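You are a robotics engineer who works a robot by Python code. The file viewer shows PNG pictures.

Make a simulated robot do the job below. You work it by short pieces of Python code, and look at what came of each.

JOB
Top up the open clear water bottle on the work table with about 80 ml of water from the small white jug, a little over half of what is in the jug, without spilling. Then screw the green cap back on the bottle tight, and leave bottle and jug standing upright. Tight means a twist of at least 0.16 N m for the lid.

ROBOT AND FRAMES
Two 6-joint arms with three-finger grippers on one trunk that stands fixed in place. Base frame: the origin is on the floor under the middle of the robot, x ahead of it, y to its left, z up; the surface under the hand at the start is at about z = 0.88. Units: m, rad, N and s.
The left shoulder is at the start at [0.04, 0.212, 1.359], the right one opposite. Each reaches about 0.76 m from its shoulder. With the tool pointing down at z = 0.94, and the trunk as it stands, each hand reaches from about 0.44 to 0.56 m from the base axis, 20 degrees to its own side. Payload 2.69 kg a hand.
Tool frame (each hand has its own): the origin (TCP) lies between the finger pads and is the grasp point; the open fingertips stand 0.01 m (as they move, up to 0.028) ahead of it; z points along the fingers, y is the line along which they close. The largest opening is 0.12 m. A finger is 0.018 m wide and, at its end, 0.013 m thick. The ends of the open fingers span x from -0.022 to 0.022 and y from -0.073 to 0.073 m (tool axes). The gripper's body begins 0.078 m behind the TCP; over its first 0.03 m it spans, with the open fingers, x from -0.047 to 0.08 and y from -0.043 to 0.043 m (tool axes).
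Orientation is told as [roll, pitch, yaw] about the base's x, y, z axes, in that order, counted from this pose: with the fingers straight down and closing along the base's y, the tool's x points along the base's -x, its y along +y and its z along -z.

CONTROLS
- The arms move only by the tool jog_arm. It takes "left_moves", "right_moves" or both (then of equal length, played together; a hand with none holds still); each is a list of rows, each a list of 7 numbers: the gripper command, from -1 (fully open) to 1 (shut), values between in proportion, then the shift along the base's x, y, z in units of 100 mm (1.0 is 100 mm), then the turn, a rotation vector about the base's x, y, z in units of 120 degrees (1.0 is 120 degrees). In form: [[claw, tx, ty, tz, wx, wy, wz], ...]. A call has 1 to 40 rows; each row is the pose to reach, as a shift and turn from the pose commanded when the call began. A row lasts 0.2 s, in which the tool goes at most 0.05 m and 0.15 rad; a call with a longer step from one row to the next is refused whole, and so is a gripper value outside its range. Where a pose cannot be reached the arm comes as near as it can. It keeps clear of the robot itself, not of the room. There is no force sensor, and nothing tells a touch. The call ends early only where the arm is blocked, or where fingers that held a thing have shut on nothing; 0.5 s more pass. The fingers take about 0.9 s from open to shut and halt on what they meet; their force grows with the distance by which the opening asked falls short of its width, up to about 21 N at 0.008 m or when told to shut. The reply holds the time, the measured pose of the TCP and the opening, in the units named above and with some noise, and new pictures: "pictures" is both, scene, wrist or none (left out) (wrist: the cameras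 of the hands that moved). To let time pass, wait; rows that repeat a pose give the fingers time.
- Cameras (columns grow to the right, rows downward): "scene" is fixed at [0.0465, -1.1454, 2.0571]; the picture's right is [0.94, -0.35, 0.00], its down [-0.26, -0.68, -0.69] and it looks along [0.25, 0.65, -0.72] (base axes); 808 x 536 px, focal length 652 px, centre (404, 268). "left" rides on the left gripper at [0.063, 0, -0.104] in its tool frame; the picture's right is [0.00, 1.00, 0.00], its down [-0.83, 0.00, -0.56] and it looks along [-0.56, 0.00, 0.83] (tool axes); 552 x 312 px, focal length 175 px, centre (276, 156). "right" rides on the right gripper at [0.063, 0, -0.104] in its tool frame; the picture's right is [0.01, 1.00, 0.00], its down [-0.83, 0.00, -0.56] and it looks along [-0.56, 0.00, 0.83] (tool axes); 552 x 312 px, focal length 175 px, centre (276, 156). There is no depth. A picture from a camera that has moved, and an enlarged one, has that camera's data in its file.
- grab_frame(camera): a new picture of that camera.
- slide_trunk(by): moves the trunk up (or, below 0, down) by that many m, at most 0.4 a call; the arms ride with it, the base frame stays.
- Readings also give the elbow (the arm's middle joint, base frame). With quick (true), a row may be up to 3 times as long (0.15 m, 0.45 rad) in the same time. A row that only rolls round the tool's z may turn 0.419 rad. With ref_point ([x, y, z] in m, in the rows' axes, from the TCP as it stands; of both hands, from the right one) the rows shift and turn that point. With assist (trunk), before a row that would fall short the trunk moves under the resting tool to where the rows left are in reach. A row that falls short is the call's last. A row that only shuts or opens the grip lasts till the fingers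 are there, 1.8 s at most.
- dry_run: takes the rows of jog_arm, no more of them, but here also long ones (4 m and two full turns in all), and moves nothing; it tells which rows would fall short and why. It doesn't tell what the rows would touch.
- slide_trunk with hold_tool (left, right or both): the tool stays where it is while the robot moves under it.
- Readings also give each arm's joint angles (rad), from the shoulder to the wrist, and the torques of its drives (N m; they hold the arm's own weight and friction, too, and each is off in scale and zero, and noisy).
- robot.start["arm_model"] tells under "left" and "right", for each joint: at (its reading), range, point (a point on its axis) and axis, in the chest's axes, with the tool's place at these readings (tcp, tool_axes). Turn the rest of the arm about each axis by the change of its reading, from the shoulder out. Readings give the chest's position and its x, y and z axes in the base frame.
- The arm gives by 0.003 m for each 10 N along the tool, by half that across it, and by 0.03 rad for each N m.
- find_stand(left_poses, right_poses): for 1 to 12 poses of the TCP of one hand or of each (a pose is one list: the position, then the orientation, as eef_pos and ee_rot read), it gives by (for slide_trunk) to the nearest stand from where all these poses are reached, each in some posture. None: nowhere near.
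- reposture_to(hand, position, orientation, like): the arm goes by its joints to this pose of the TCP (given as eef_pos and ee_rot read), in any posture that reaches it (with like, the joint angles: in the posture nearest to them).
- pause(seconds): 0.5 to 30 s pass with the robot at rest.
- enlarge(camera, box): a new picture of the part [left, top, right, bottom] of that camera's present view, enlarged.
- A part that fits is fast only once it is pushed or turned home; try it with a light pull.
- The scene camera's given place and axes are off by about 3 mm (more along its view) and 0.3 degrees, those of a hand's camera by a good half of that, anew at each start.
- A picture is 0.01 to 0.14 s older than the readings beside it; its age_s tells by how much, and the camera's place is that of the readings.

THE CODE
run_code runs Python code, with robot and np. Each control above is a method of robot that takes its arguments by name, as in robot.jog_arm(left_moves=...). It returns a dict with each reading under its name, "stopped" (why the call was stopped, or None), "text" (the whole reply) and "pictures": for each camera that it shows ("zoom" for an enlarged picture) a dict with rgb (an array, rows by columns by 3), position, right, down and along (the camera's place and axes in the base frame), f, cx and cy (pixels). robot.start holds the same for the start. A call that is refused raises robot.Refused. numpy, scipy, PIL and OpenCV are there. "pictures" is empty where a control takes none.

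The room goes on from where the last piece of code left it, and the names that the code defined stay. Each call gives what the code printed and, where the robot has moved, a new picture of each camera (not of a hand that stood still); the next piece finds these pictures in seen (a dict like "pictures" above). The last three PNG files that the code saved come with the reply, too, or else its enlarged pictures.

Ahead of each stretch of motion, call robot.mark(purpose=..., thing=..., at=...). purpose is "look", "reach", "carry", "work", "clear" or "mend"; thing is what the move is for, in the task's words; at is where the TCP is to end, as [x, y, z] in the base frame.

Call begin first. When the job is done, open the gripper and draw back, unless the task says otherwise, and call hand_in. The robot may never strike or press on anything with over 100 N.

Request:
begin()

```text
The code runs in /workdir/runs/start0.
time: 0.0
left_eef_pos: [0.5521, 0.2114, 1.2841]
left_ee_rot: [0.0, 0.002, 0.0]
left_gripper_width: 0.1197
left_joint angles: [1.829, 0.0, 0.0, 0.04, 0.0, -1.871, 0.0]
left_joint torques: [17.16, -0.76, -0.62, 5.39, -0.12, -0.02, 0.0]
left_elbow: [0.3171, 0.2116, 1.4616]
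right_eef_pos: [0.3835, -0.3959, 1.3029]
right_ee_rot: [0.002, -0.001, 0.0]
right_gripper_width: 0.12
right_joint angles: [-0.347, 2.548, 0.0, 1.543, 2.553, -1.246, -0.017]
right_joint torques: [9.72, 6.24, -0.42, -3.89, 0.06, -0.11, -0.06]
right_elbow: [0.1511, -0.377, 1.5757]
trunk travel left (down, up): [-0.486, 0.011]
chest position: [0.0009, 0.0003, 1.3599]
chest axes: [[1.0, 0.0002, -0.0002], [-0.0002, 1.0, 0.0001], [0.0002, -0.0001, 1.0]]
at 0 s; pictures: scene, right, left
```

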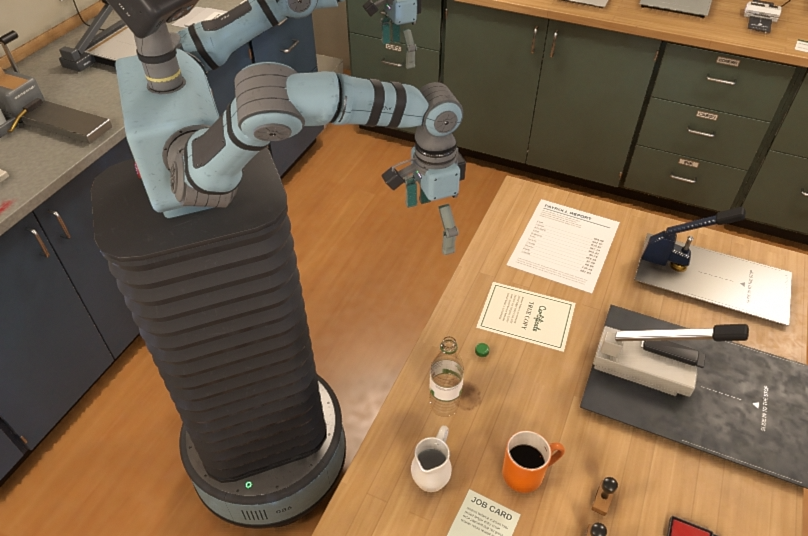

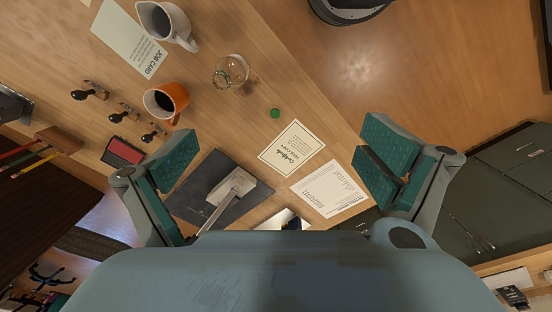

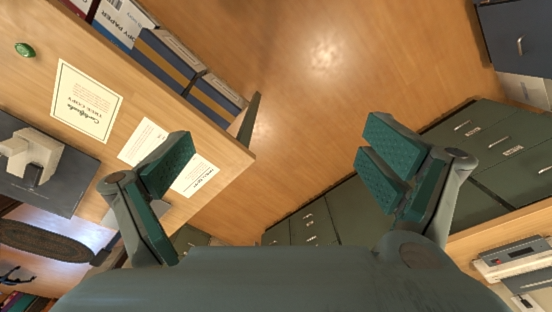

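```python
from PIL import Image
import json
S=robot.start
print(S.keys())
print(json.dumps(S['arm_model'],default=lambda o: np.array(o).tolist()))
for k,p in S['pictures'].items():
    print(k,{a:(np.round(b,4).tolist() if a!='rgb' else b.shape) for a,b in p.items()})
z1=robot.enlarge(camera='scene',box=[390,320,530,430])['pictures']['zoom']
z2=robot.enlarge(camera='scene',box=[385,410,505,505])['pictures']['zoom']
z3=robot.enlarge(camera='right',box=[120,0,300,130])['pictures']['zoom']
for z in (z1,z2,z3): print({a:(np.round(b,4).tolist() if a!='rgb' else b.shape) for a,b in z.items()})
```

```text
dict_keys(['stopped', 'text', 'time', 'left_eef_pos', 'left_ee_rot', 'left_gripper_width', 'left_joint angles', 'left_joint torques', 'left_elbow', 'right_eef_pos', 'right_ee_rot', 'right_gripper_width', 'right_joint angles', 'right_joint torques', 'right_elbow', 'trunk travel left (down, up)', 'chest position', 'chest axes', 'pictures', 'arm_model'])
{"left": {"at": [1.82876, 0.0, 0.0, 0.03997, -0.00017, -1.87099, -0.00035], "range": [[-1.15192, 2.96706], [-0.40143, 2.56563], [0.0, 0.0], [0.03491, 2.51327], [-2.86234, 2.86234], [-2.00713, 2.00713], [-3.00197, 3.00197]], "point": [[0.0397, 0.1475, 0.0001], [0.0397, 0.2122, 0.0001], [0.1247, 0.2122, 0.0225], [0.3161, 0.2122, 0.1017], [0.3973, 0.2122, 0.0977], [0.5525, 0.2122, 0.1454], [0.5524, 0.2122, 0.0904]], "axis": [[0.0, -1.0, 0.0001], [-0.2553, 0.0001, 0.9669], [0.0, 0.0, 0.0], [0.0, -1.0, 0.0001], [-0.9559, 0.0, -0.2937], [0.0001, -1.0, -0.0001], [0.0022, -0.0001, 1.0]], "slides": [false, false, false, false, false, false, false], "tcp": [0.5521, 0.2122, -0.075], "tool_axes": [[-1.0, 0.0003, 0.0022], [0.0003, 1.0, 0.0001], [-0.0022, 0.0001, -1.0]]}, "right": {"at": [-0.34802, 2.5487, 0.0, 1.542, 2.55429, -1.24651, -0.0171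], "range": [[-1.15192, 2.96706], [-0.40143, 2.56563], [0.0, 0.0], [0.03491, 2.51327], [-2.86234, 2.86234], [-2.00713, 2.00713], [-3.00197, 3.00197]], "point": [[0.0397, -0.1472, 0.0001], [0.0397, -0.2119, 0.0001], [0.0646, -0.2611, 0.0687], [0.1486, -0.3757, 0.2192], [0.2282, -0.3924, 0.2168], [0.3821, -0.395, 0.1651], [0.3822, -0.395, 0.1101]], "axis": [[0.0, -1.0, 0.0001], [-0.9401, 0.0, 0.3409], [0.0, 0.0, 0.0], [0.1905, 0.8294, 0.5252], [0.9479, -0.0161, -0.3183], [-0.0169, -0.9999, 0.0001], [0.0003, -0.0001, -1.0]], "slides": [false, false, false, false, false, false, false], "tcp": [0.3822, -0.395, -0.0553], "tool_axes": [[-1.0, -0.0002, -0.0003], [-0.0002, 1.0, -0.0001], [0.0003, -0.0001, -1.0]]}}
scene {'position': [0.0465, -1.1454, 2.0571], 'right': [0.935, -0.3547, 0.0], 'down': [-0.2564, -0.6757, -0.6912], 'along': [0.2452, 0.6462, -0.7227], 'f': 652.5, 'cx': 404.0, 'cy': 268.0, 'age_s': 0.053, 'rgb': (536, 808, 3)}
right {'position': [0.3203, -0.3959, 1.4078], 'right': [-0.0051, 1.0, -0.0007], 'down': [0.8312, 0.0047, 0.556], 'along': [0.556, 0.0022, -0.8312], 'f': 175.3, 'cx': 276.0, 'cy': 156.0, 'age_s': 0.055, 'rgb': (312, 552, 3)}
left {'position': [0.4902, 0.2127, 1.3863], 'right': [0.0038, 1.0, 0.0013], 'down': [0.8327, -0.0039, 0.5538], 'along': [0.5538, -0.001, -0.8327], 'f': 175.3, 'cx': 276.0, 'cy': 156.0, 'age_s': 0.054, 'rgb': (312, 552, 3)}
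{'position': [0.0465, -1.1454, 2.0571], 'right': [0.935, -0.3547, 0.0], 'down': [-0.2564, -0.6757, -0.6912], 'along': [0.2452, 0.6462, -0.7227], 'f': 3179.2, 'cx': 131.1, 'cy': -253.4, 'age_s': 0.053, 'rgb': (536, 808, 3)}
{'position': [0.0465, -1.1454, 2.0571], 'right': [0.935, -0.3547, 0.0], 'down': [-0.2564, -0.6757, -0.6912], 'along': [0.2452, 0.6462, -0.7227], 'f': 3681.2, 'cx': 172.7, 'cy': -801.2, 'age_s': 0.053, 'rgb': (536, 808, 3)}
{'position': [0.3203, -0.3959, 1.4078], 'right': [-0.0051, 1.0, -0.0007], 'down': [0.8312, 0.0047, 0.556], 'along': [0.556, 0.0022, -0.8312], 'f': 420.7, 'cx': 434.4, 'cy': 374.4, 'age_s': 0.055, 'rgb': (312, 552, 3)}
at 0 s; pictures: 002_zoom.png, 003_zoom.png, 004_zoom.png
```

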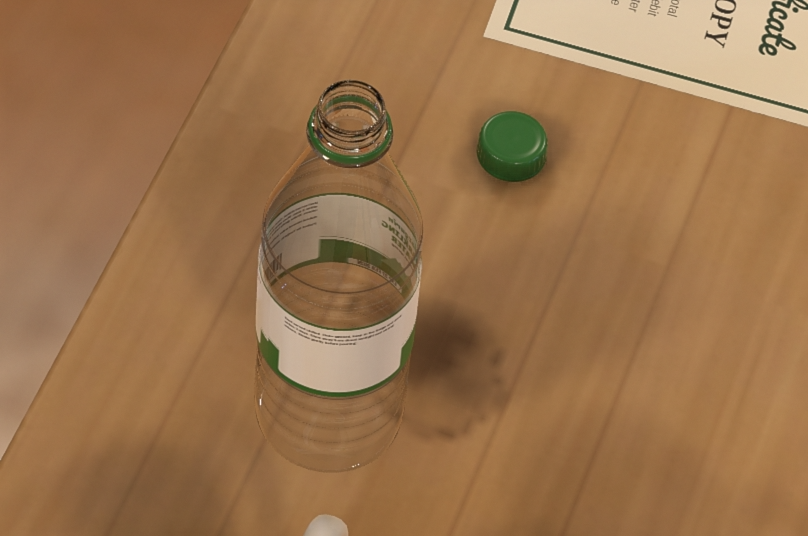

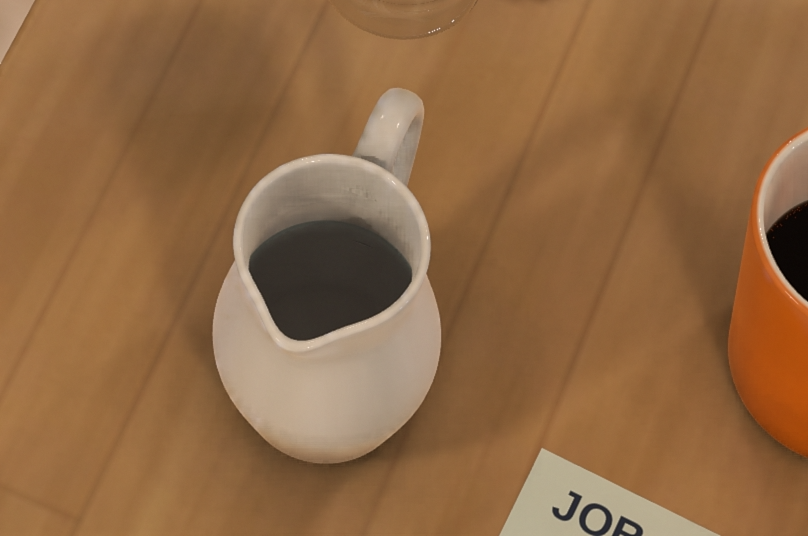

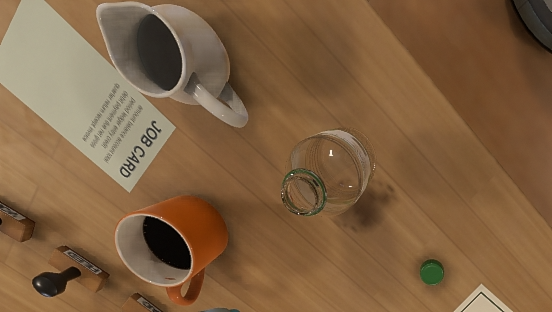

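```python
import cv2
def ray(p,u,v):
    d=np.array(p['along'])+np.array(p['right'])*(u-p['cx'])/p['f']+np.array(p['down'])*(v-p['cy'])/p['f']
    return np.array(p['position'],float),d/np.linalg.norm(d)
def proj(p,X):
    X=np.atleast_2d(np.array(X,float))-np.array(p['position'])
    z=X@np.array(p['along'])
    return np.stack([p['cx']+p['f']*(X@np.array(p['right']))/z,p['cy']+p['f']*(X@np.array(p['down']))/z],-1).squeeze()
def onz(p,u,v,z):
    o,d=ray(p,u,v); return o+d*(z-o[2])/d[2]
def tri(*obs):
    A=np.zeros((3,3));b=np.zeros(3)
    for p,u,v in obs:
        o,d=ray(p,u,v);M=np.eye(3)-np.outer(d,d);A+=M;b+=M@o
    X=np.linalg.solve(A,b)
    res=[np.linalg.norm(np.cross(X-ray(p,u,v)[0],ray(p,u,v)[1])) for p,u,v in obs]
    return X,np.round(res,4)
def save(p,name,s=1):
    im=Image.fromarray(np.array(p['rgb'] if isinstance(p,dict) else p).astype(np.uint8))
    if s!=1: im=im.resize((int(im.width*s),int(im.height*s)),Image.BICUBIC)
    im.save(name)
np.set_printoptions(precision=4,suppress=True)
r1=robot.enlarge(camera='right',box=[120,0,215,56])['pictures']['zoom']
r2=robot.enlarge(camera='right',box=[190,48,300,122])['pictures']['zoom']
l1=robot.enlarge(camera='left',box=[0,30,160,150])['pictures']['zoom']
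save(r1,'r1.png',2);save(r2,'r2.png',2);save(l1,'l1.png',2)
```

```text
at 0 s; pictures: r1.png, r2.png, l1.png
```

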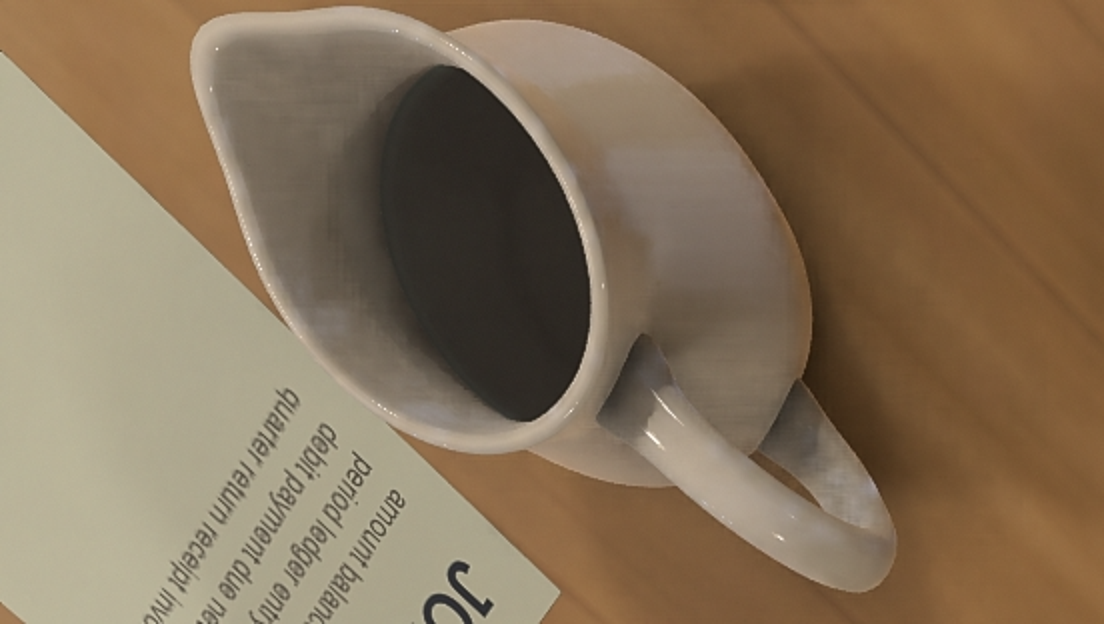

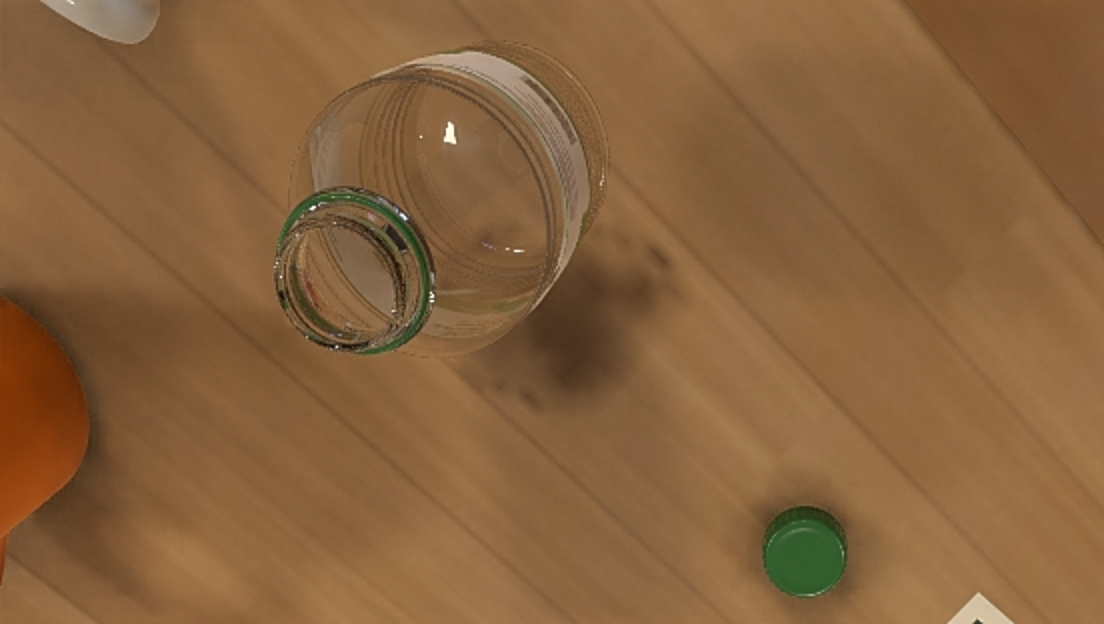

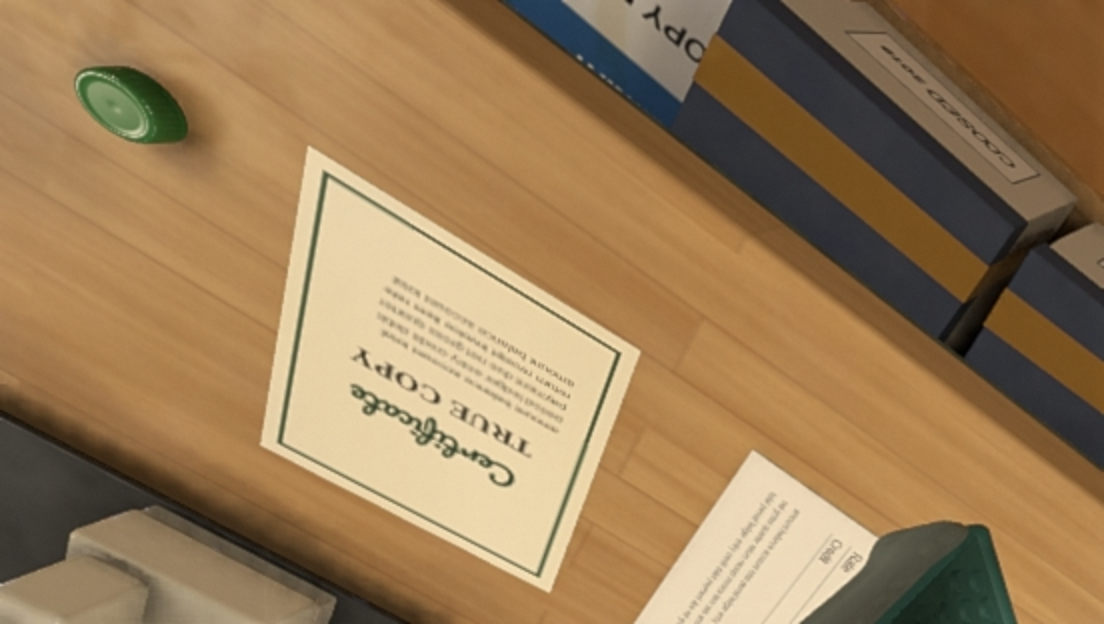

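```python
print('cap',tri((z1,513,139),(r2,805/2,560/2),(l1,114/2,105/2)))
print('cap',tri((z1,513,139),(r2,805/2,560/2)))
print('cap',tri((l1,114/2,105/2),(r2,805/2,560/2)))
print('cert',tri((z1,485,36),(r2,979/2,593/2),(l1,309/2,146/2)))
print('cert',tri((z1,485,36),(r2,979/2,593/2)))
print('card',tri((z2,542,449),(r1,560/2,592/2)))
print('mouth',tri((z1,351,107),(r2,342/2,283/2)))
print('spout',tri((z2,297,351),(r1,198/2,25/2)))
print('handle top',tri((z2,383,123),(r1,740/2,515/2)))
a=robot.enlarge(camera='scene',box=[420,330,500,385])['pictures']['zoom']
b=robot.enlarge(camera='scene',box=[380,330,520,425])['pictures']['zoom']
c=robot.enlarge(camera='scene',box=[350,130,520,270])['pictures']['zoom']
save(a,'a.png',1.5);save(b,'b.png',1.5);save(c,'c.png',1.5)
```

```text
cap (array([ 0.5118, -0.3978,  0.895 ]), array([0.0031, 0.0007, 0.0027]))
cap (array([ 0.5127, -0.3984,  0.8963]), array([0.0018, 0.0018]))
cap (array([ 0.5105, -0.3981,  0.894 ]), array([0.0012, 0.0012]))
cert (array([ 0.5294, -0.3322,  0.8833]), array([0.0038, 0.0017, 0.0026]))
cert (array([ 0.5293, -0.3338,  0.8869]), array([0.0025, 0.0025]))
card (array([ 0.3544, -0.6768,  0.8806]), array([0.0016, 0.0016]))
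mouth (array([ 0.3823, -0.49  ,  1.094 ]), array([0.0018, 0.0018]))
spout (array([ 0.2687, -0.6586,  0.9781]), array([0.0037, 0.0037]))
handle top (array([ 0.3329, -0.5909,  0.9675]), array([0.0016, 0.0016]))
at 0 s; pictures: a.png, b.png, c.png
```

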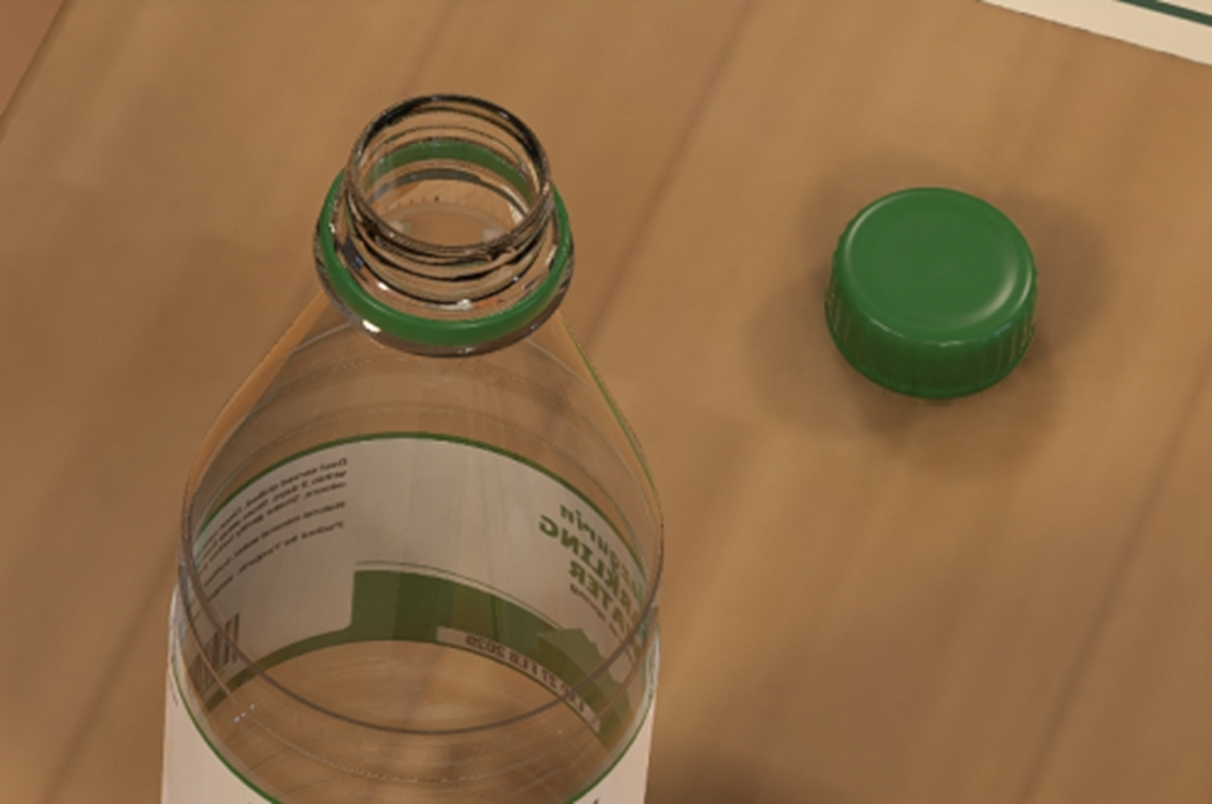

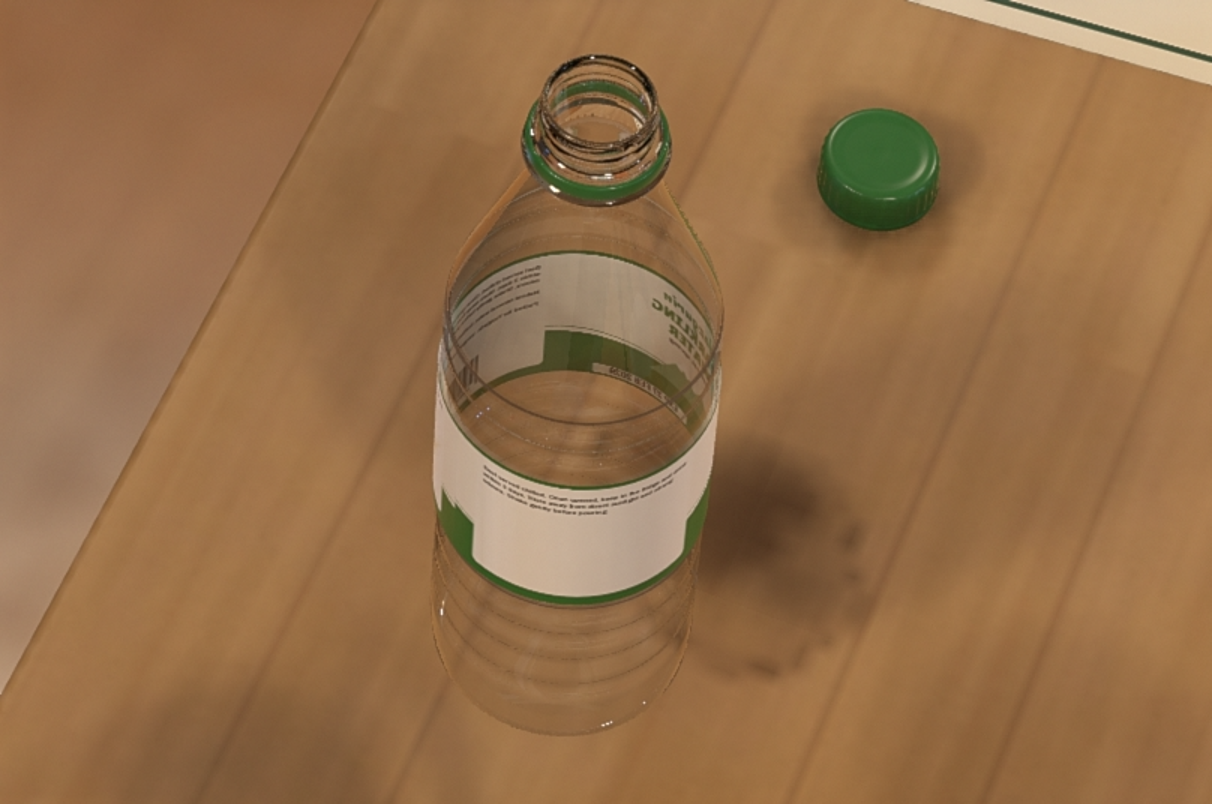

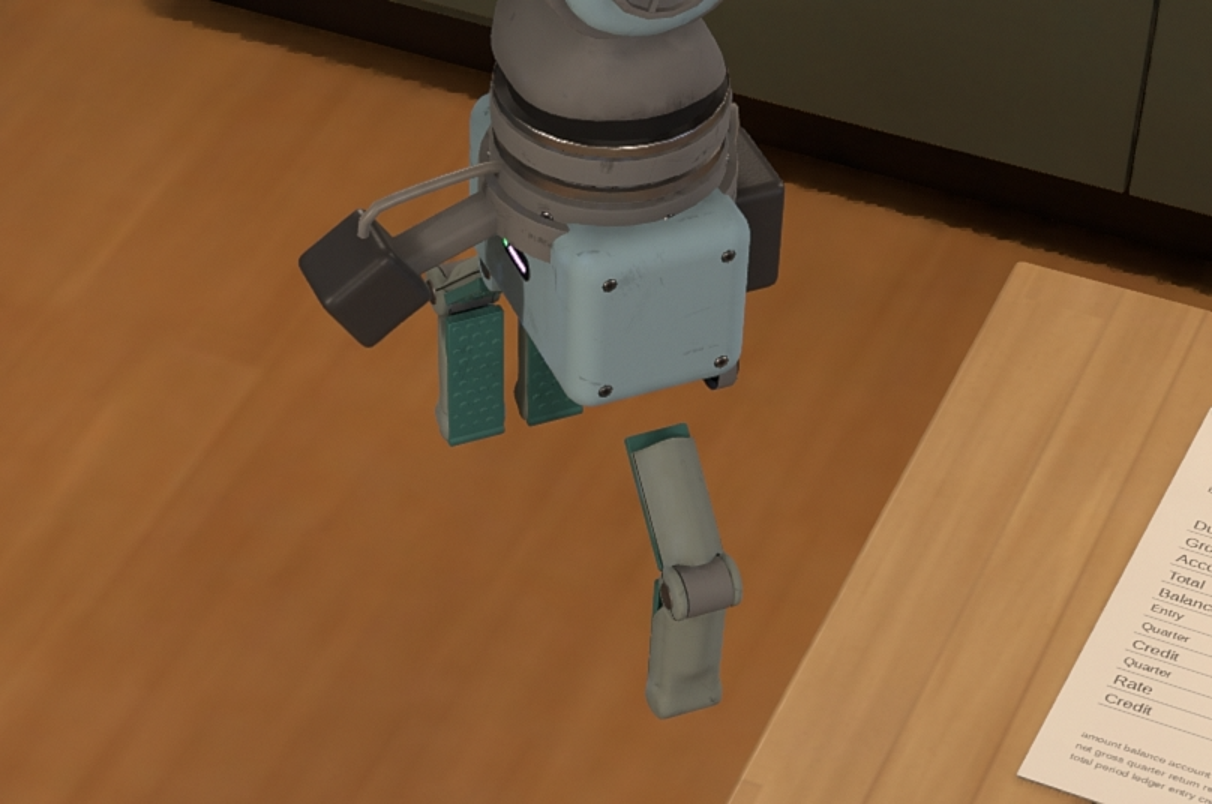

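```python
from scipy.spatial.transform import Rotation as Rot
from scipy.optimize import least_squares
AM=S['arm_model']
R0=np.diag([-1.,1,-1])
def rpy2R(r): return Rot.from_euler('xyz',r).as_matrix()@R0
def R2rpy(R): return Rot.from_matrix(R@R0.T).as_euler('xyz')
def rv(ax,ang):
    ax=np.array(ax,float); ax=ax/np.linalg.norm(ax)
    K=np.array([[0,-ax[2],ax[1]],[ax[2],0,-ax[0]],[-ax[1],ax[0],0]])
    return np.eye(3)+np.sin(ang)*K+(1-np.cos(ang))*K@K
def fk(h,q,cz=1.3595,pts=False):
    m=AM[h];R=np.eye(3);t=np.zeros(3);P=[]
    for i in range(7):
        p=np.array(m['point'][i]);P.append(R@p+t+[0,0,cz])
        if i==2: continue
        Ri=rv(m['axis'][i],q[i]-m['at'][i]);ti=p-Ri@p
        t=R@ti+t;R=R@Ri
    pos=R@np.array(m['tcp'])+t+[0,0,cz];Rt=R@np.array(m['tool_axes']).T
    return (pos,Rt,np.array(P)) if pts else (pos,Rt)
IDX=[0,1,3,4,5,6]
def ik(h,pos,R,q0,cz=1.3595):
    rg=np.array(AM[h]['range'])[IDX]
    def f(x):
        q=np.zeros(7);q[IDX]=x;p,Rt=fk(h,q,cz)
        return np.r_[p-pos,0.2*Rot.from_matrix(Rt@R.T).as_rotvec()]
    x0=np.clip(np.array(q0)[IDX],rg[:,0]+1e-4,rg[:,1]-1e-4)
    s=least_squares(f,x0,bounds=(rg[:,0],rg[:,1]),max_nfev=60)
    q=np.zeros(7);q[IDX]=s.x
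    return q,np.linalg.norm(s.fun)
def ikall(h,pos,R,cz=1.3595,n=14):
    rg=np.array(AM[h]['range']);out=[];rs=np.random.RandomState(0)
    for i in range(n):
        q,e=ik(h,pos,R,rg[:,0]+rs.rand(7)*(rg[:,1]-rg[:,0]),cz)
        if e<1e-3 and not any(np.abs(q-o).max()<0.05 for o in out): out.append(q)
    return out
sc=S['pictures']['scene']
for n,(u,v) in dict(corner=(507,176),edge=(314,536),edge2=(403,366)).items(): print(n,onz(sc,u,v,0.88))
print('mug',tri((sc,529,449),(S['pictures']['right'],159,103)))
print(ikall('right',np.array([0.30,-0.625,0.92]),rpy2R([0,0,0.8]),1.2))
print(ikall('right',np.array([0.382,-0.49,1.1]),rpy2R([0,0,0.]),1.2))
j1=robot.enlarge(camera='scene',box=[365,415,500,504])['pictures']['zoom']
j2=robot.enlarge(camera='right',box=[122,0,214,56])['pictures']['zoom']
def grid(p,name,s,box=None,step=20,extra=None):
    im=np.array(p['rgb']).astype(np.uint8)
    if box is None: box=[0,0,im.shape[1],im.shape[0]]
    im=cv2.resize(im[box[1]:box[3],box[0]:box[2]],None,fx=s,fy=s,interpolation=cv2.INTER_CUBIC)
    if step:
        for u in range(-(-box[0]//step)*step,box[2],step):
            cv2.putText(im,str(u),(int((u-box[0])*s)-10,10),0,0.35,(255,255,0),1)
            for v in range(-(-box[1]//step)*step,box[3],step): cv2.circle(im,(int((u-box[0])*s),int((v-box[1])*s)),1,(0,255,255),-1)
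        for v in range(-(-box[1]//step)*step,box[3],step): cv2.putText(im,str(v),(0,int((v-box[1])*s)+4),0,0.35,(255,255,0),1)
    if extra is not None:
        for X,col in extra:
            for u,v in np.atleast_2d(proj(p,X)):
                if abs(u)<1e4 and abs(v)<1e4: cv2.circle(im,(int(round((u-box[0])*s-0.5)),int(round((v-box[1])*s-0.5))),1,col,-1)
    Image.fromarray(im).save(name)
grid(j1,'j1.png',2,[230,40,570,500]);grid(j2,'j2.png',2.5)
```

```text
corner [0.854  0.1451 0.88  ]
edge [ 0.0593 -0.6571  0.88  ]
edge2 [ 0.3388 -0.3689  0.88  ]
mug (array([ 0.4581, -0.6844,  0.9776]), array([0.0049, 0.0049]))
[array([ 0.3983,  1.2094,  0.    ,  1.021 , -2.0792,  1.7322,  1.8235]), array([ 0.3961,  1.2106,  0.    ,  1.0223,  1.0647, -1.7313, -1.3169])]
[array([-0.4684,  2.3259,  0.    ,  1.3081,  2.399 , -1.2901, -0.198 ])]
at 0 s; pictures: j1.png, j2.png
```

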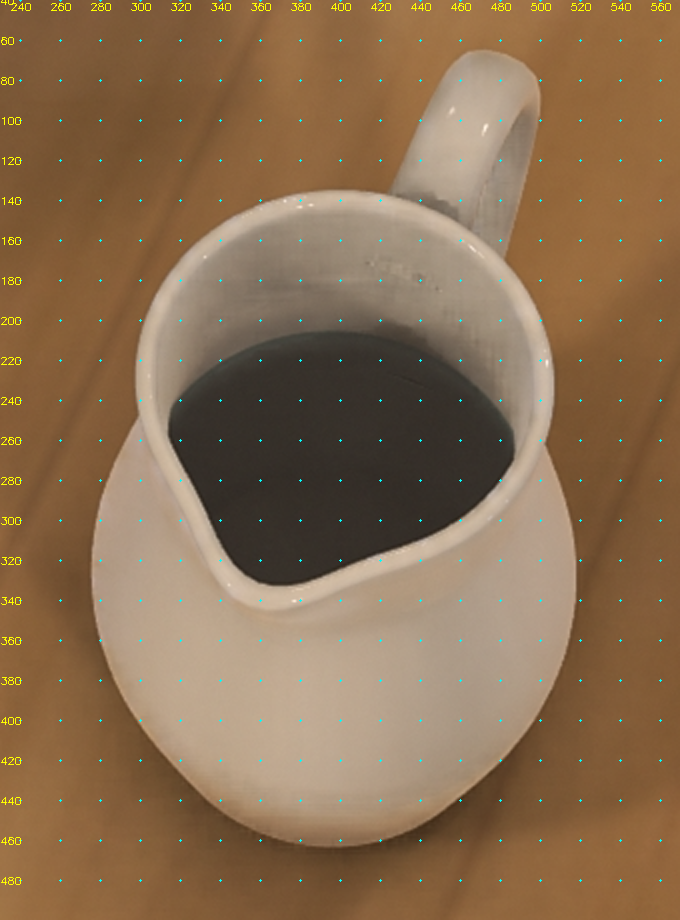

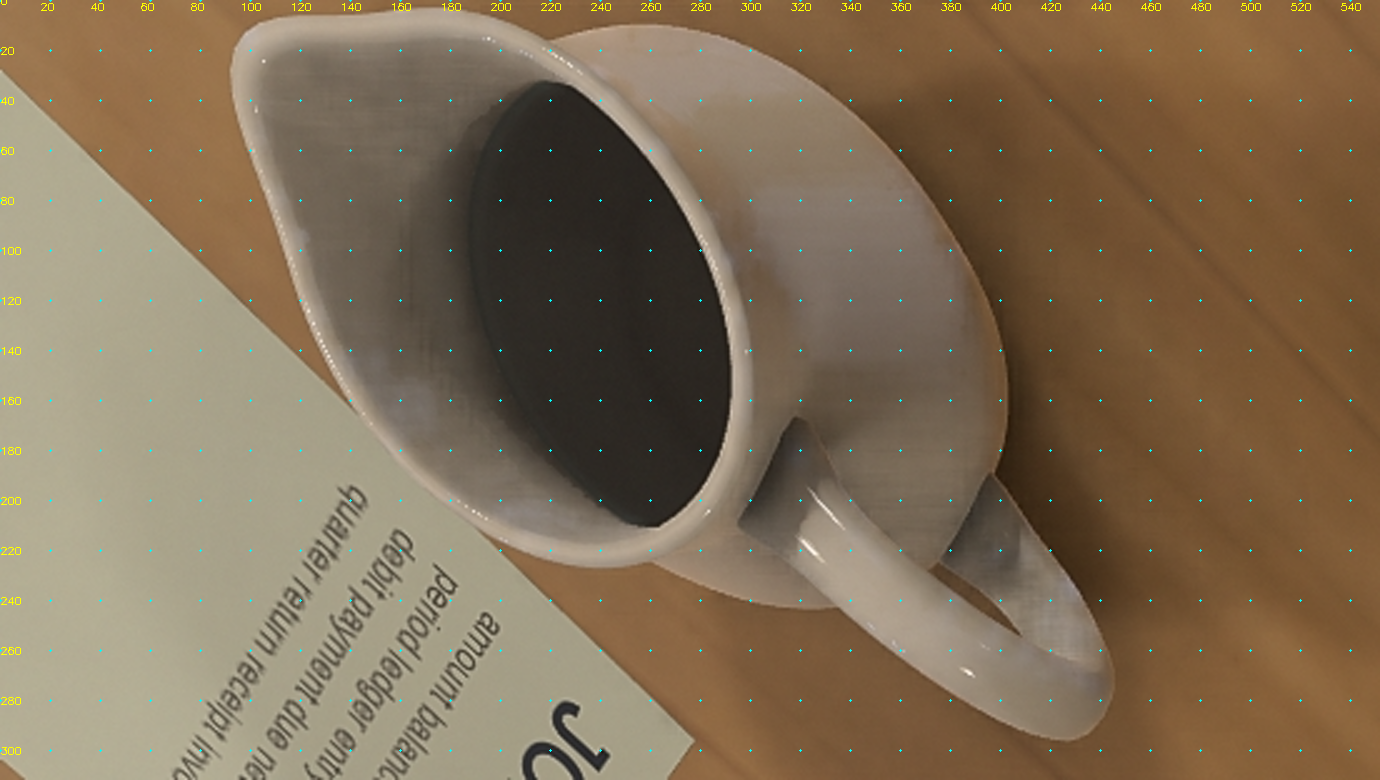

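```python
SZ={'scene':(808,536),'left':(552,312),'right':(552,312)}
def zoom_at(cam,X=None,uv=None,k=6,full=None):
    W,H=SZ[cam]
    if uv is None:
        if full is None: full=robot.grab_frame(camera=cam)['pictures'][cam]
        uv=proj(full,X)
    w,h=W/k,H/k
    l=int(np.clip(uv[0]-w/2,0,W-w));t=int(np.clip(uv[1]-h/2,0,H-h))
    r=robot.enlarge(camera=cam,box=[l,t,int(l+w),int(t+h)])
    p=r['pictures']['zoom'];p['cam']=cam
    return p
feat0=dict(c1=(477,327),c2=(493,282),c3=(575,303),c4=(564,351),p1=(507,265),p2=(541,199),p3=(619,222),p4=(593,293),j1=(470,489),j2=(521,514))
F={k:onz(sc,*uv,0.881) for k,uv in feat0.items()}
def corner(p,X,rad=35):
    g=np.array(p['rgb'])[:,:,2].astype(np.float32)
    u,v=proj(p,X)
    gb=cv2.GaussianBlur(g,(0,0),1.0)
    H=cv2.cornerMinEigenVal(gb,5)
    m=np.zeros_like(H);cv2.circle(m,(int(u),int(v)),rad,1,-1)
    vv,uu=np.unravel_index(np.argmax(H*m),H.shape)
    c=np.array([[[uu,vv]]],np.float32)
    cv2.cornerSubPix(gb,c,(6,6),(-1,-1),(3,40,0.01))
    return c[0,0]+0.5
OBS=[];tiles=[]
for cam in ('scene','right','left'):
    full=S['pictures'][cam];row=[]
    for k,X in F.items():
        uv=proj(full,X);W,H=SZ[cam]
        if not(3<uv[0]<W-3 and 3<uv[1]<H-3): row.append(np.zeros((120,120,3),np.uint8));continue
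        p=zoom_at(cam,uv=uv);cc=corner(p,X,15 if cam=='scene' else 25)
        OBS.append((k,p,cc))
        im=cv2.getRectSubPix(np.array(p['rgb']).astype(np.uint8),(60,60),(float(cc[0]-.5),float(cc[1]-.5)));im=cv2.resize(im,(120,120))
        cv2.circle(im,(60,60),2,(255,0,0),-1);cv2.putText(im,k+' %d'%(len(OBS)-1),(2,12),0,0.45,(0,0,255),1);row.append(im)
    tiles.append(np.hstack(row))
save(np.vstack(tiles),'t.png')
```

```text
at 0 s; pictures: t.png
```

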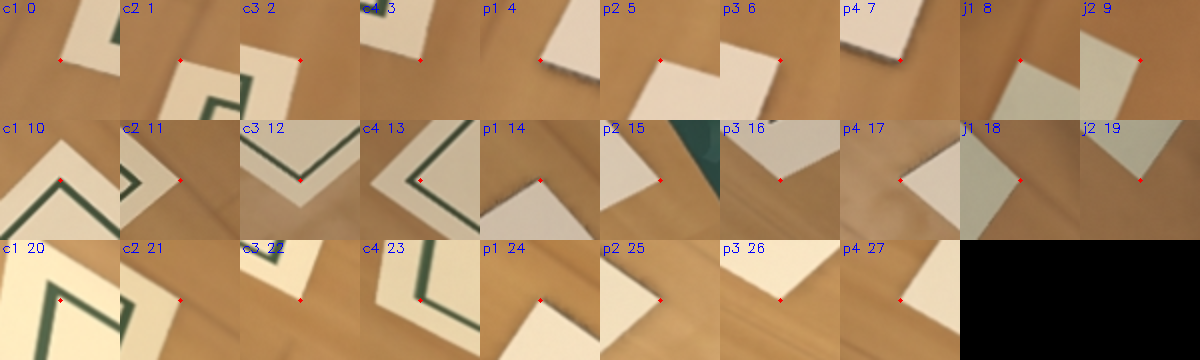

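```python
def corner_uv(p,u,v,rad=6):
    g=np.array(p['rgb'])[:,:,2].astype(np.float32)
    gb=cv2.GaussianBlur(g,(0,0),1.0)
    H=cv2.cornerMinEigenVal(gb,5)
    m=np.zeros_like(H);cv2.circle(m,(int(u),int(v)),rad,1,-1)
    vv,uu=np.unravel_index(np.argmax(H*m),H.shape)
    c=np.array([[[uu,vv]]],np.float32)
    cv2.cornerSubPix(gb,c,(5,5),(-1,-1),(3,40,0.01))
    return c[0,0]+0.5
for i,d in {10:(0,-20),12:(0,13.5),13:(-25,2),20:(-18,-31),23:(-22.5,2)}.items():
    k,p,cc=OBS[i];OBS[i]=(k,p,corner_uv(p,cc[0]+d[0],cc[1]+d[1],7 if i==20 else 4))
def showobs(O,name='t.png'):
    T=[]
    for i,(k,p,cc) in enumerate(O):
        im=cv2.getRectSubPix(np.array(p['rgb']).astype(np.uint8),(60,60),(float(cc[0]-.5),float(cc[1]-.5)));im=cv2.resize(im,(120,120))
        cv2.circle(im,(60,60),2,(255,0,0),-1);cv2.putText(im,k+' %d'%i,(2,12),0,0.45,(0,0,255),1);T.append(im)
    while len(T)%10: T.append(np.zeros((120,120,3),np.uint8))
    save(np.vstack([np.hstack(T[i:i+10]) for i in range(0,len(T),10)]),name)
showobs(OBS)
CAL={c:np.zeros(6) for c in SZ}
def fix(p,cam=None,cal=None):
    cam=cam or p['cam'];x=(cal or CAL)[cam]
    M=np.array([p['right'],p['down'],p['along']]).T
    M2=M@Rot.from_rotvec(x[3:]).as_matrix()
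    q=dict(p);q.update(position=np.array(p['position'])+M@x[:3],right=M2[:,0],down=M2[:,1],along=M2[:,2],cam=cam)
    return q
def bundle():
    global CAL,F,TZ
    ks=list(F)
    def un(x): return {c:x[6*i:6*i+6] for i,c in enumerate(SZ)},{k:x[19+3*i:22+3*i] for i,k in enumerate(ks)}
    def f(x):
        cal,P=un(x);r=[]
        for k,p,cc in OBS:
            q=fix(p,cal=cal);o,d=ray(q,*cc);r+=list(np.cross(P[k]-o,d)/(0.0004 if p['cam']=='scene' else 0.0007))
        for c in SZ:
            s=1 if c=='scene' else 0.6
            r+=list(cal[c][:3]/np.array([0.002,0.002,0.004])/s)+list(cal[c][3:]/0.0035/s)
        for k in ks: r.append((P[k][2]-x[18])/(0.0005 if k[0]!='p' else 0.002))
        r.append((x[18]-0.88)/0.004)
        return np.array(r)
    x0=np.r_[np.concatenate([CAL[c] for c in SZ]),0.88,np.concatenate([F[k] for k in ks])]
    s=least_squares(f,x0,x_scale=0.001);CAL,F=un(s.x);TZ=s.x[18]
    print('cost',s.cost,len(s.fun),'TZ',TZ);print(CAL);print(F)
bundle()
```

```text
cost 3.2389408297718734 113 TZ 0.8787535551928254
{'scene': array([-0.0004,  0.0004,  0.0033, -0.0034, -0.0008,  0.0039]), 'left': array([ 0.0002,  0.0003,  0.0013, -0.0005,  0.0011, -0.0007]), 'right': array([-0.0004,  0.    , -0.0025,  0.    , -0.0002, -0.0008])}
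{'c1': array([ 0.529 , -0.3335,  0.8788]), 'c2': array([ 0.6276, -0.2202,  0.8787]), 'c3': array([ 0.7789, -0.3517,  0.8787]), 'c4': array([ 0.6803, -0.465 ,  0.8788]), 'p1': array([ 0.6837, -0.1816,  0.8795]), 'p2': array([0.8882, 0.0088, 0.8791]), 'p3': array([ 1.0357, -0.1494,  0.8793]), 'p4': array([ 0.8313, -0.3398,  0.8797]), 'j1': array([ 0.3518, -0.679 ,  0.8787]), 'j2': array([ 0.4189, -0.7563,  0.8787])}
at 0 s; pictures: t.png
```

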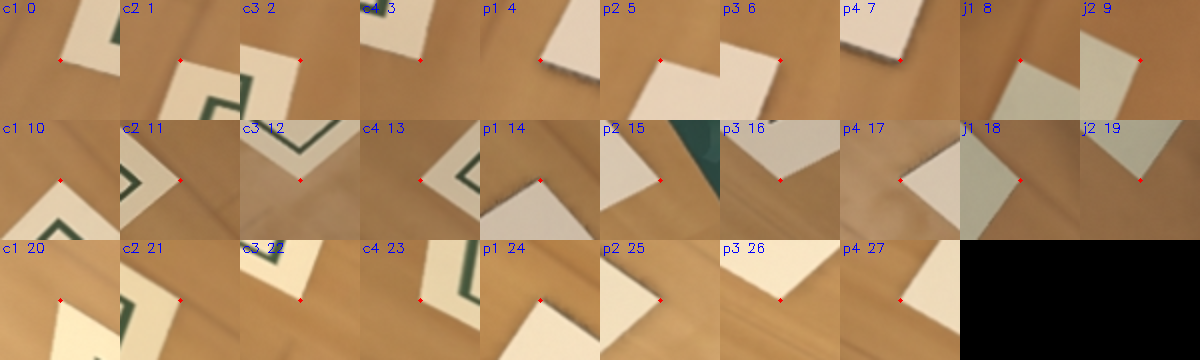

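```python
from scipy.interpolate import CubicSpline,PchipInterpolator
J1=fix(j1,'scene');J2=fix(j2,'right')
c1=lambda L:np.array(L)/2+[230,40]; c2=lambda L:np.array(L)/2.5
rim1=c1([(146,375),(155,322),(183,268),(226,229),(283,206),(340,200),(398,206),(455,229),(502,274),(533,328),(544,385),(536,440),(512,489),(474,526),(426,551),(376,567),(326,588),(298,596),(270,598),(245,592),(227,574),(204,531),(179,484),(157,441)])
rim2=c2([(243,70),(248,45),(270,30),(320,25),(380,22),(440,20),(490,27),(540,48),(590,85),(640,135),(690,205),(725,280),(741,360),(738,430),(718,495),(680,538),(620,556),(560,549),(490,520),(430,472),(370,405),(325,330),(295,250),(270,170),(250,110)])
sil1=c1([(138,417),(112,470),(96,520),(91,570),(96,630),(114,680),(145,730),(185,780),(220,812),(270,837),(335,847),(400,836),(450,808),(500,762),(540,712),(566,655),(577,585),(571,520),(558,475),(546,445)])
sil2=c2([(552,37),(600,27),(650,24),(720,34),(790,62),(860,111),(920,175),(970,250),(998,320),(1008,395),(1003,445),(995,470),(655,563),(700,584),(760,603),(830,608)])
wat1=c1([(170,415),(200,380),(250,349),(300,334),(335,331),(390,337),(440,357),(485,392),(513,430)])
wat2=c2([(505,110),(480,160),(469,220),(474,290),(495,355),(530,425),(575,482),(625,520)])
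def polyd(P,C):
    A=C[:-1][None];B=C[1:][None];Q=np.array(P)[:,None]
    t=np.clip(((Q-A)*(B-A)).sum(-1)/(((B-A)**2).sum(-1)+1e-12),0,1)
    D=Q-(A+t[...,None]*(B-A));n=np.linalg.norm(D,axis=-1);i=n.argmin(1);k=np.arange(len(i))
    T=(B-A)[0,i];return n[k,i]*np.sign(T[:,0]*D[k,i,1]-T[:,1]*D[k,i,0])
PH=np.linspace(-np.pi,np.pi,241)
def rimloc(x):
    r=x[0]+x[1]*np.exp(-np.abs(PH/x[2])**x[7]);z=x[3]+x[4]*np.exp(-(PH/x[5])**2)+x[6]*np.cos(PH)
    return np.stack([r*np.cos(PH),r*np.sin(PH),z],1)
def circ(c,r): return np.array(c)+np.stack([r*np.cos(PH),r*np.sin(PH),0*PH],1)
def f(x):
    C=rimloc(x[3:])@rv([0,0,1],x[2]).T+[x[0],x[1],TZ]
    return np.r_[polyd(rim1,proj(J1,C)),polyd(rim2,proj(J2,C)),(x[8]-0.5)*3]
s=least_squares(f,[0.297,-0.628,np.radians(-133),0.033,0.012,0.35,0.09,0.005,0.5,0,2],x_scale=[.001,.001,.03,.001,.001,.03,.001,.001,.03,.001,.1]);RIM=s.x
print(RIM,np.degrees(RIM[2]),np.std(s.fun))
ZK=np.array([0,0.008,0.018,0.03,0.042,0.055,0.07]);zz=np.linspace(0,0.07,141)
def silres(p,pts,x0,y0,rz,zz):
    out=[]
    for u,v in pts:
        o,d=ray(p,u,v);P=o+d*((TZ+zz-o[2])/d[2])[:,None]
        out.append((np.hypot(P[:,0]-x0,P[:,1]-y0)-rz).min())
    return np.array(out)
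def f(x):
    rz=CubicSpline(ZK,x[2:])(zz)
    return np.r_[silres(J1,sil1,x[0],x[1],rz,zz),silres(J2,sil2,x[0],x[1],rz,zz),0.03*np.diff(x[2:],2),0.1*(x[-1]-0.031)]*1000
s=least_squares(f,[0.297,-0.628,0.026,0.034,0.039,0.04,0.038,0.034,0.031],x_scale=0.001);PRO=s.x;print(PRO,np.std(s.fun))
def fitcirc(obs,x0):
    s=least_squares(lambda x:np.concatenate([polyd(P,proj(p,circ(x[:3],x[3]))) for p,P in obs]),x0,x_scale=0.001);return s.x,np.std(s.fun)
W,e=fitcirc([(J1,wat1),(J2,wat2)],[0.297,-0.628,0.93,0.03]);print('water',W,W[2]-TZ,e)
C=rimloc(RIM[3:])@rv([0,0,1],RIM[2]).T+[RIM[0],RIM[1],TZ]
ex=[(C,(255,0,0)),(circ(W[:3],W[3]),(0,0,255))]+[(circ([PRO[0],PRO[1],TZ+z],r)[::3],(0,255,0)) for z,r in zip(ZK,PRO[2:])]
grid(J1,'j1.png',2,[230,40,570,500],0,ex);grid(J2,'j2.png',2.5,None,0,ex)
```

```text
[ 0.2924 -0.6324 -2.3433  0.0298  0.0082  0.3332  0.0989  0.0013  0.6177
 -0.0005  1.7551] -134.2617019204395 0.9385920083515096
[ 0.2923 -0.6326  0.0274  0.0307  0.0336  0.0373  0.0373  0.0348  0.0313] 0.21017710562568048
water [ 0.2927 -0.6326  0.9348  0.0308] 0.05606041168369491 0.531194341339074
at 0 s; pictures: j1.png, j2.png
```

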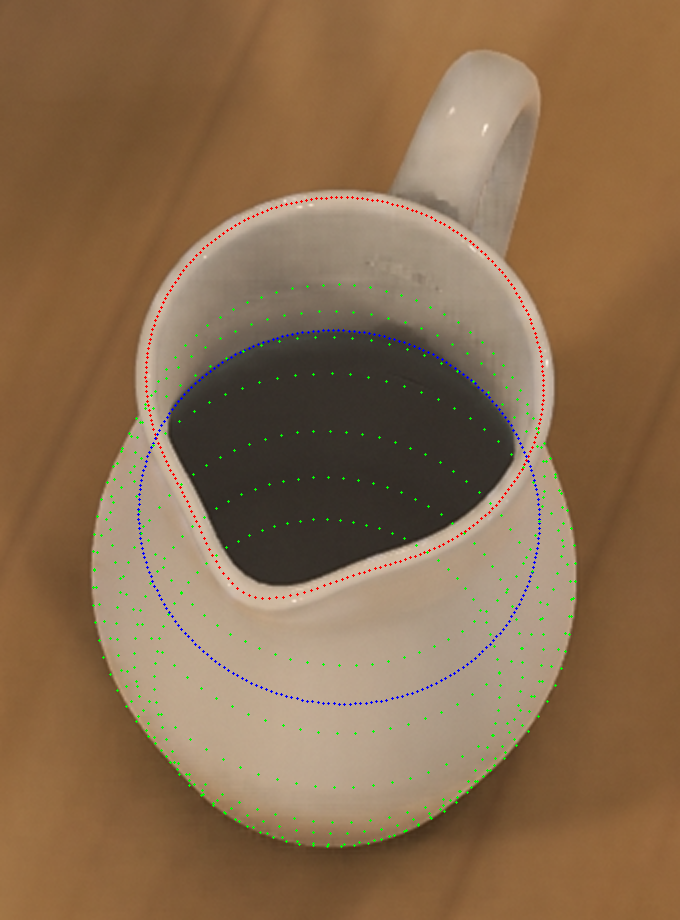

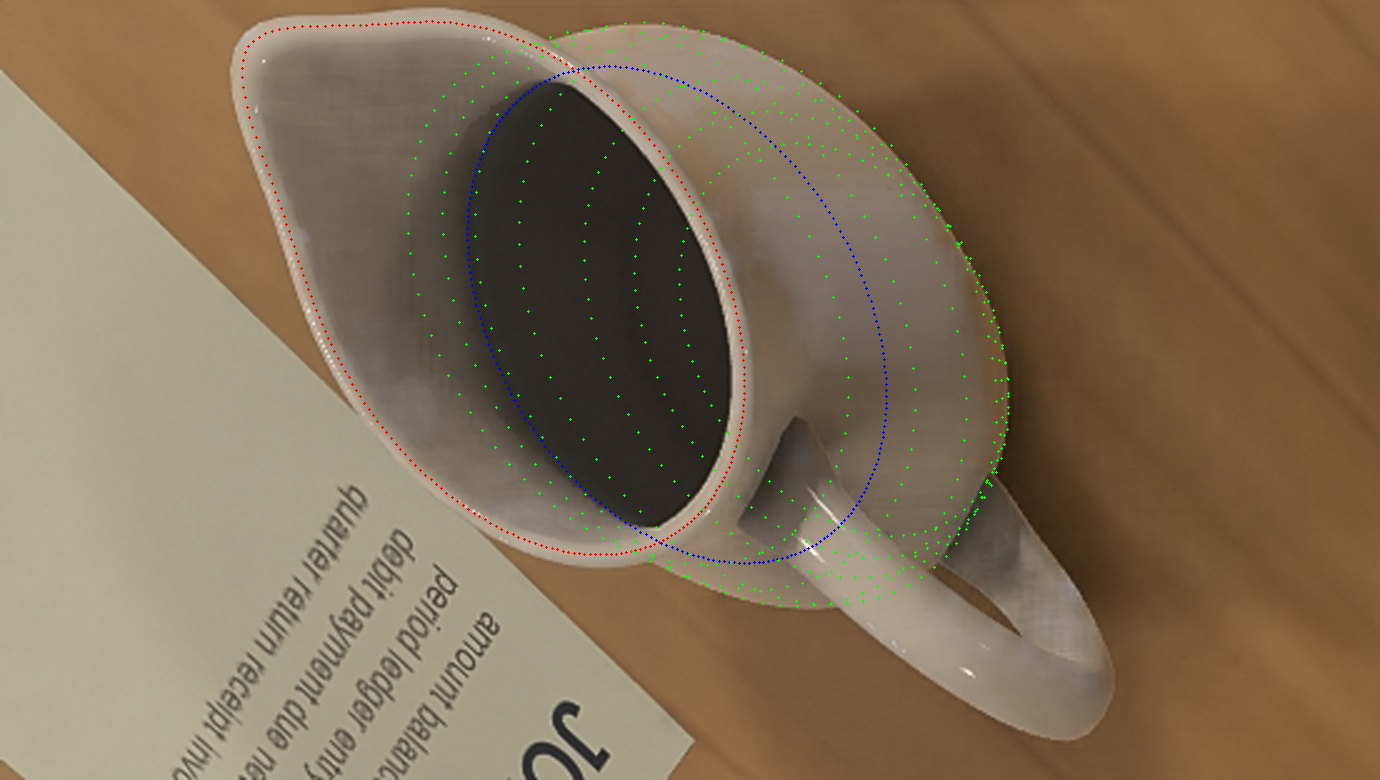

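```python
A=fix(a,'scene');B=fix(b,'scene')
b2=fix(zoom_at('right',uv=(232,74)))
b3=fix(zoom_at('right',uv=(275,113)))
grid(A,'j1.png',3,[100,40,460,520],20);grid(b2,'j2.png',4,[140,20,400,280],20);grid(b3,'j3.png',8,[240,120,320,200],10)
```

```text
at 0 s; pictures: j1.png, j2.png, j3.png
```

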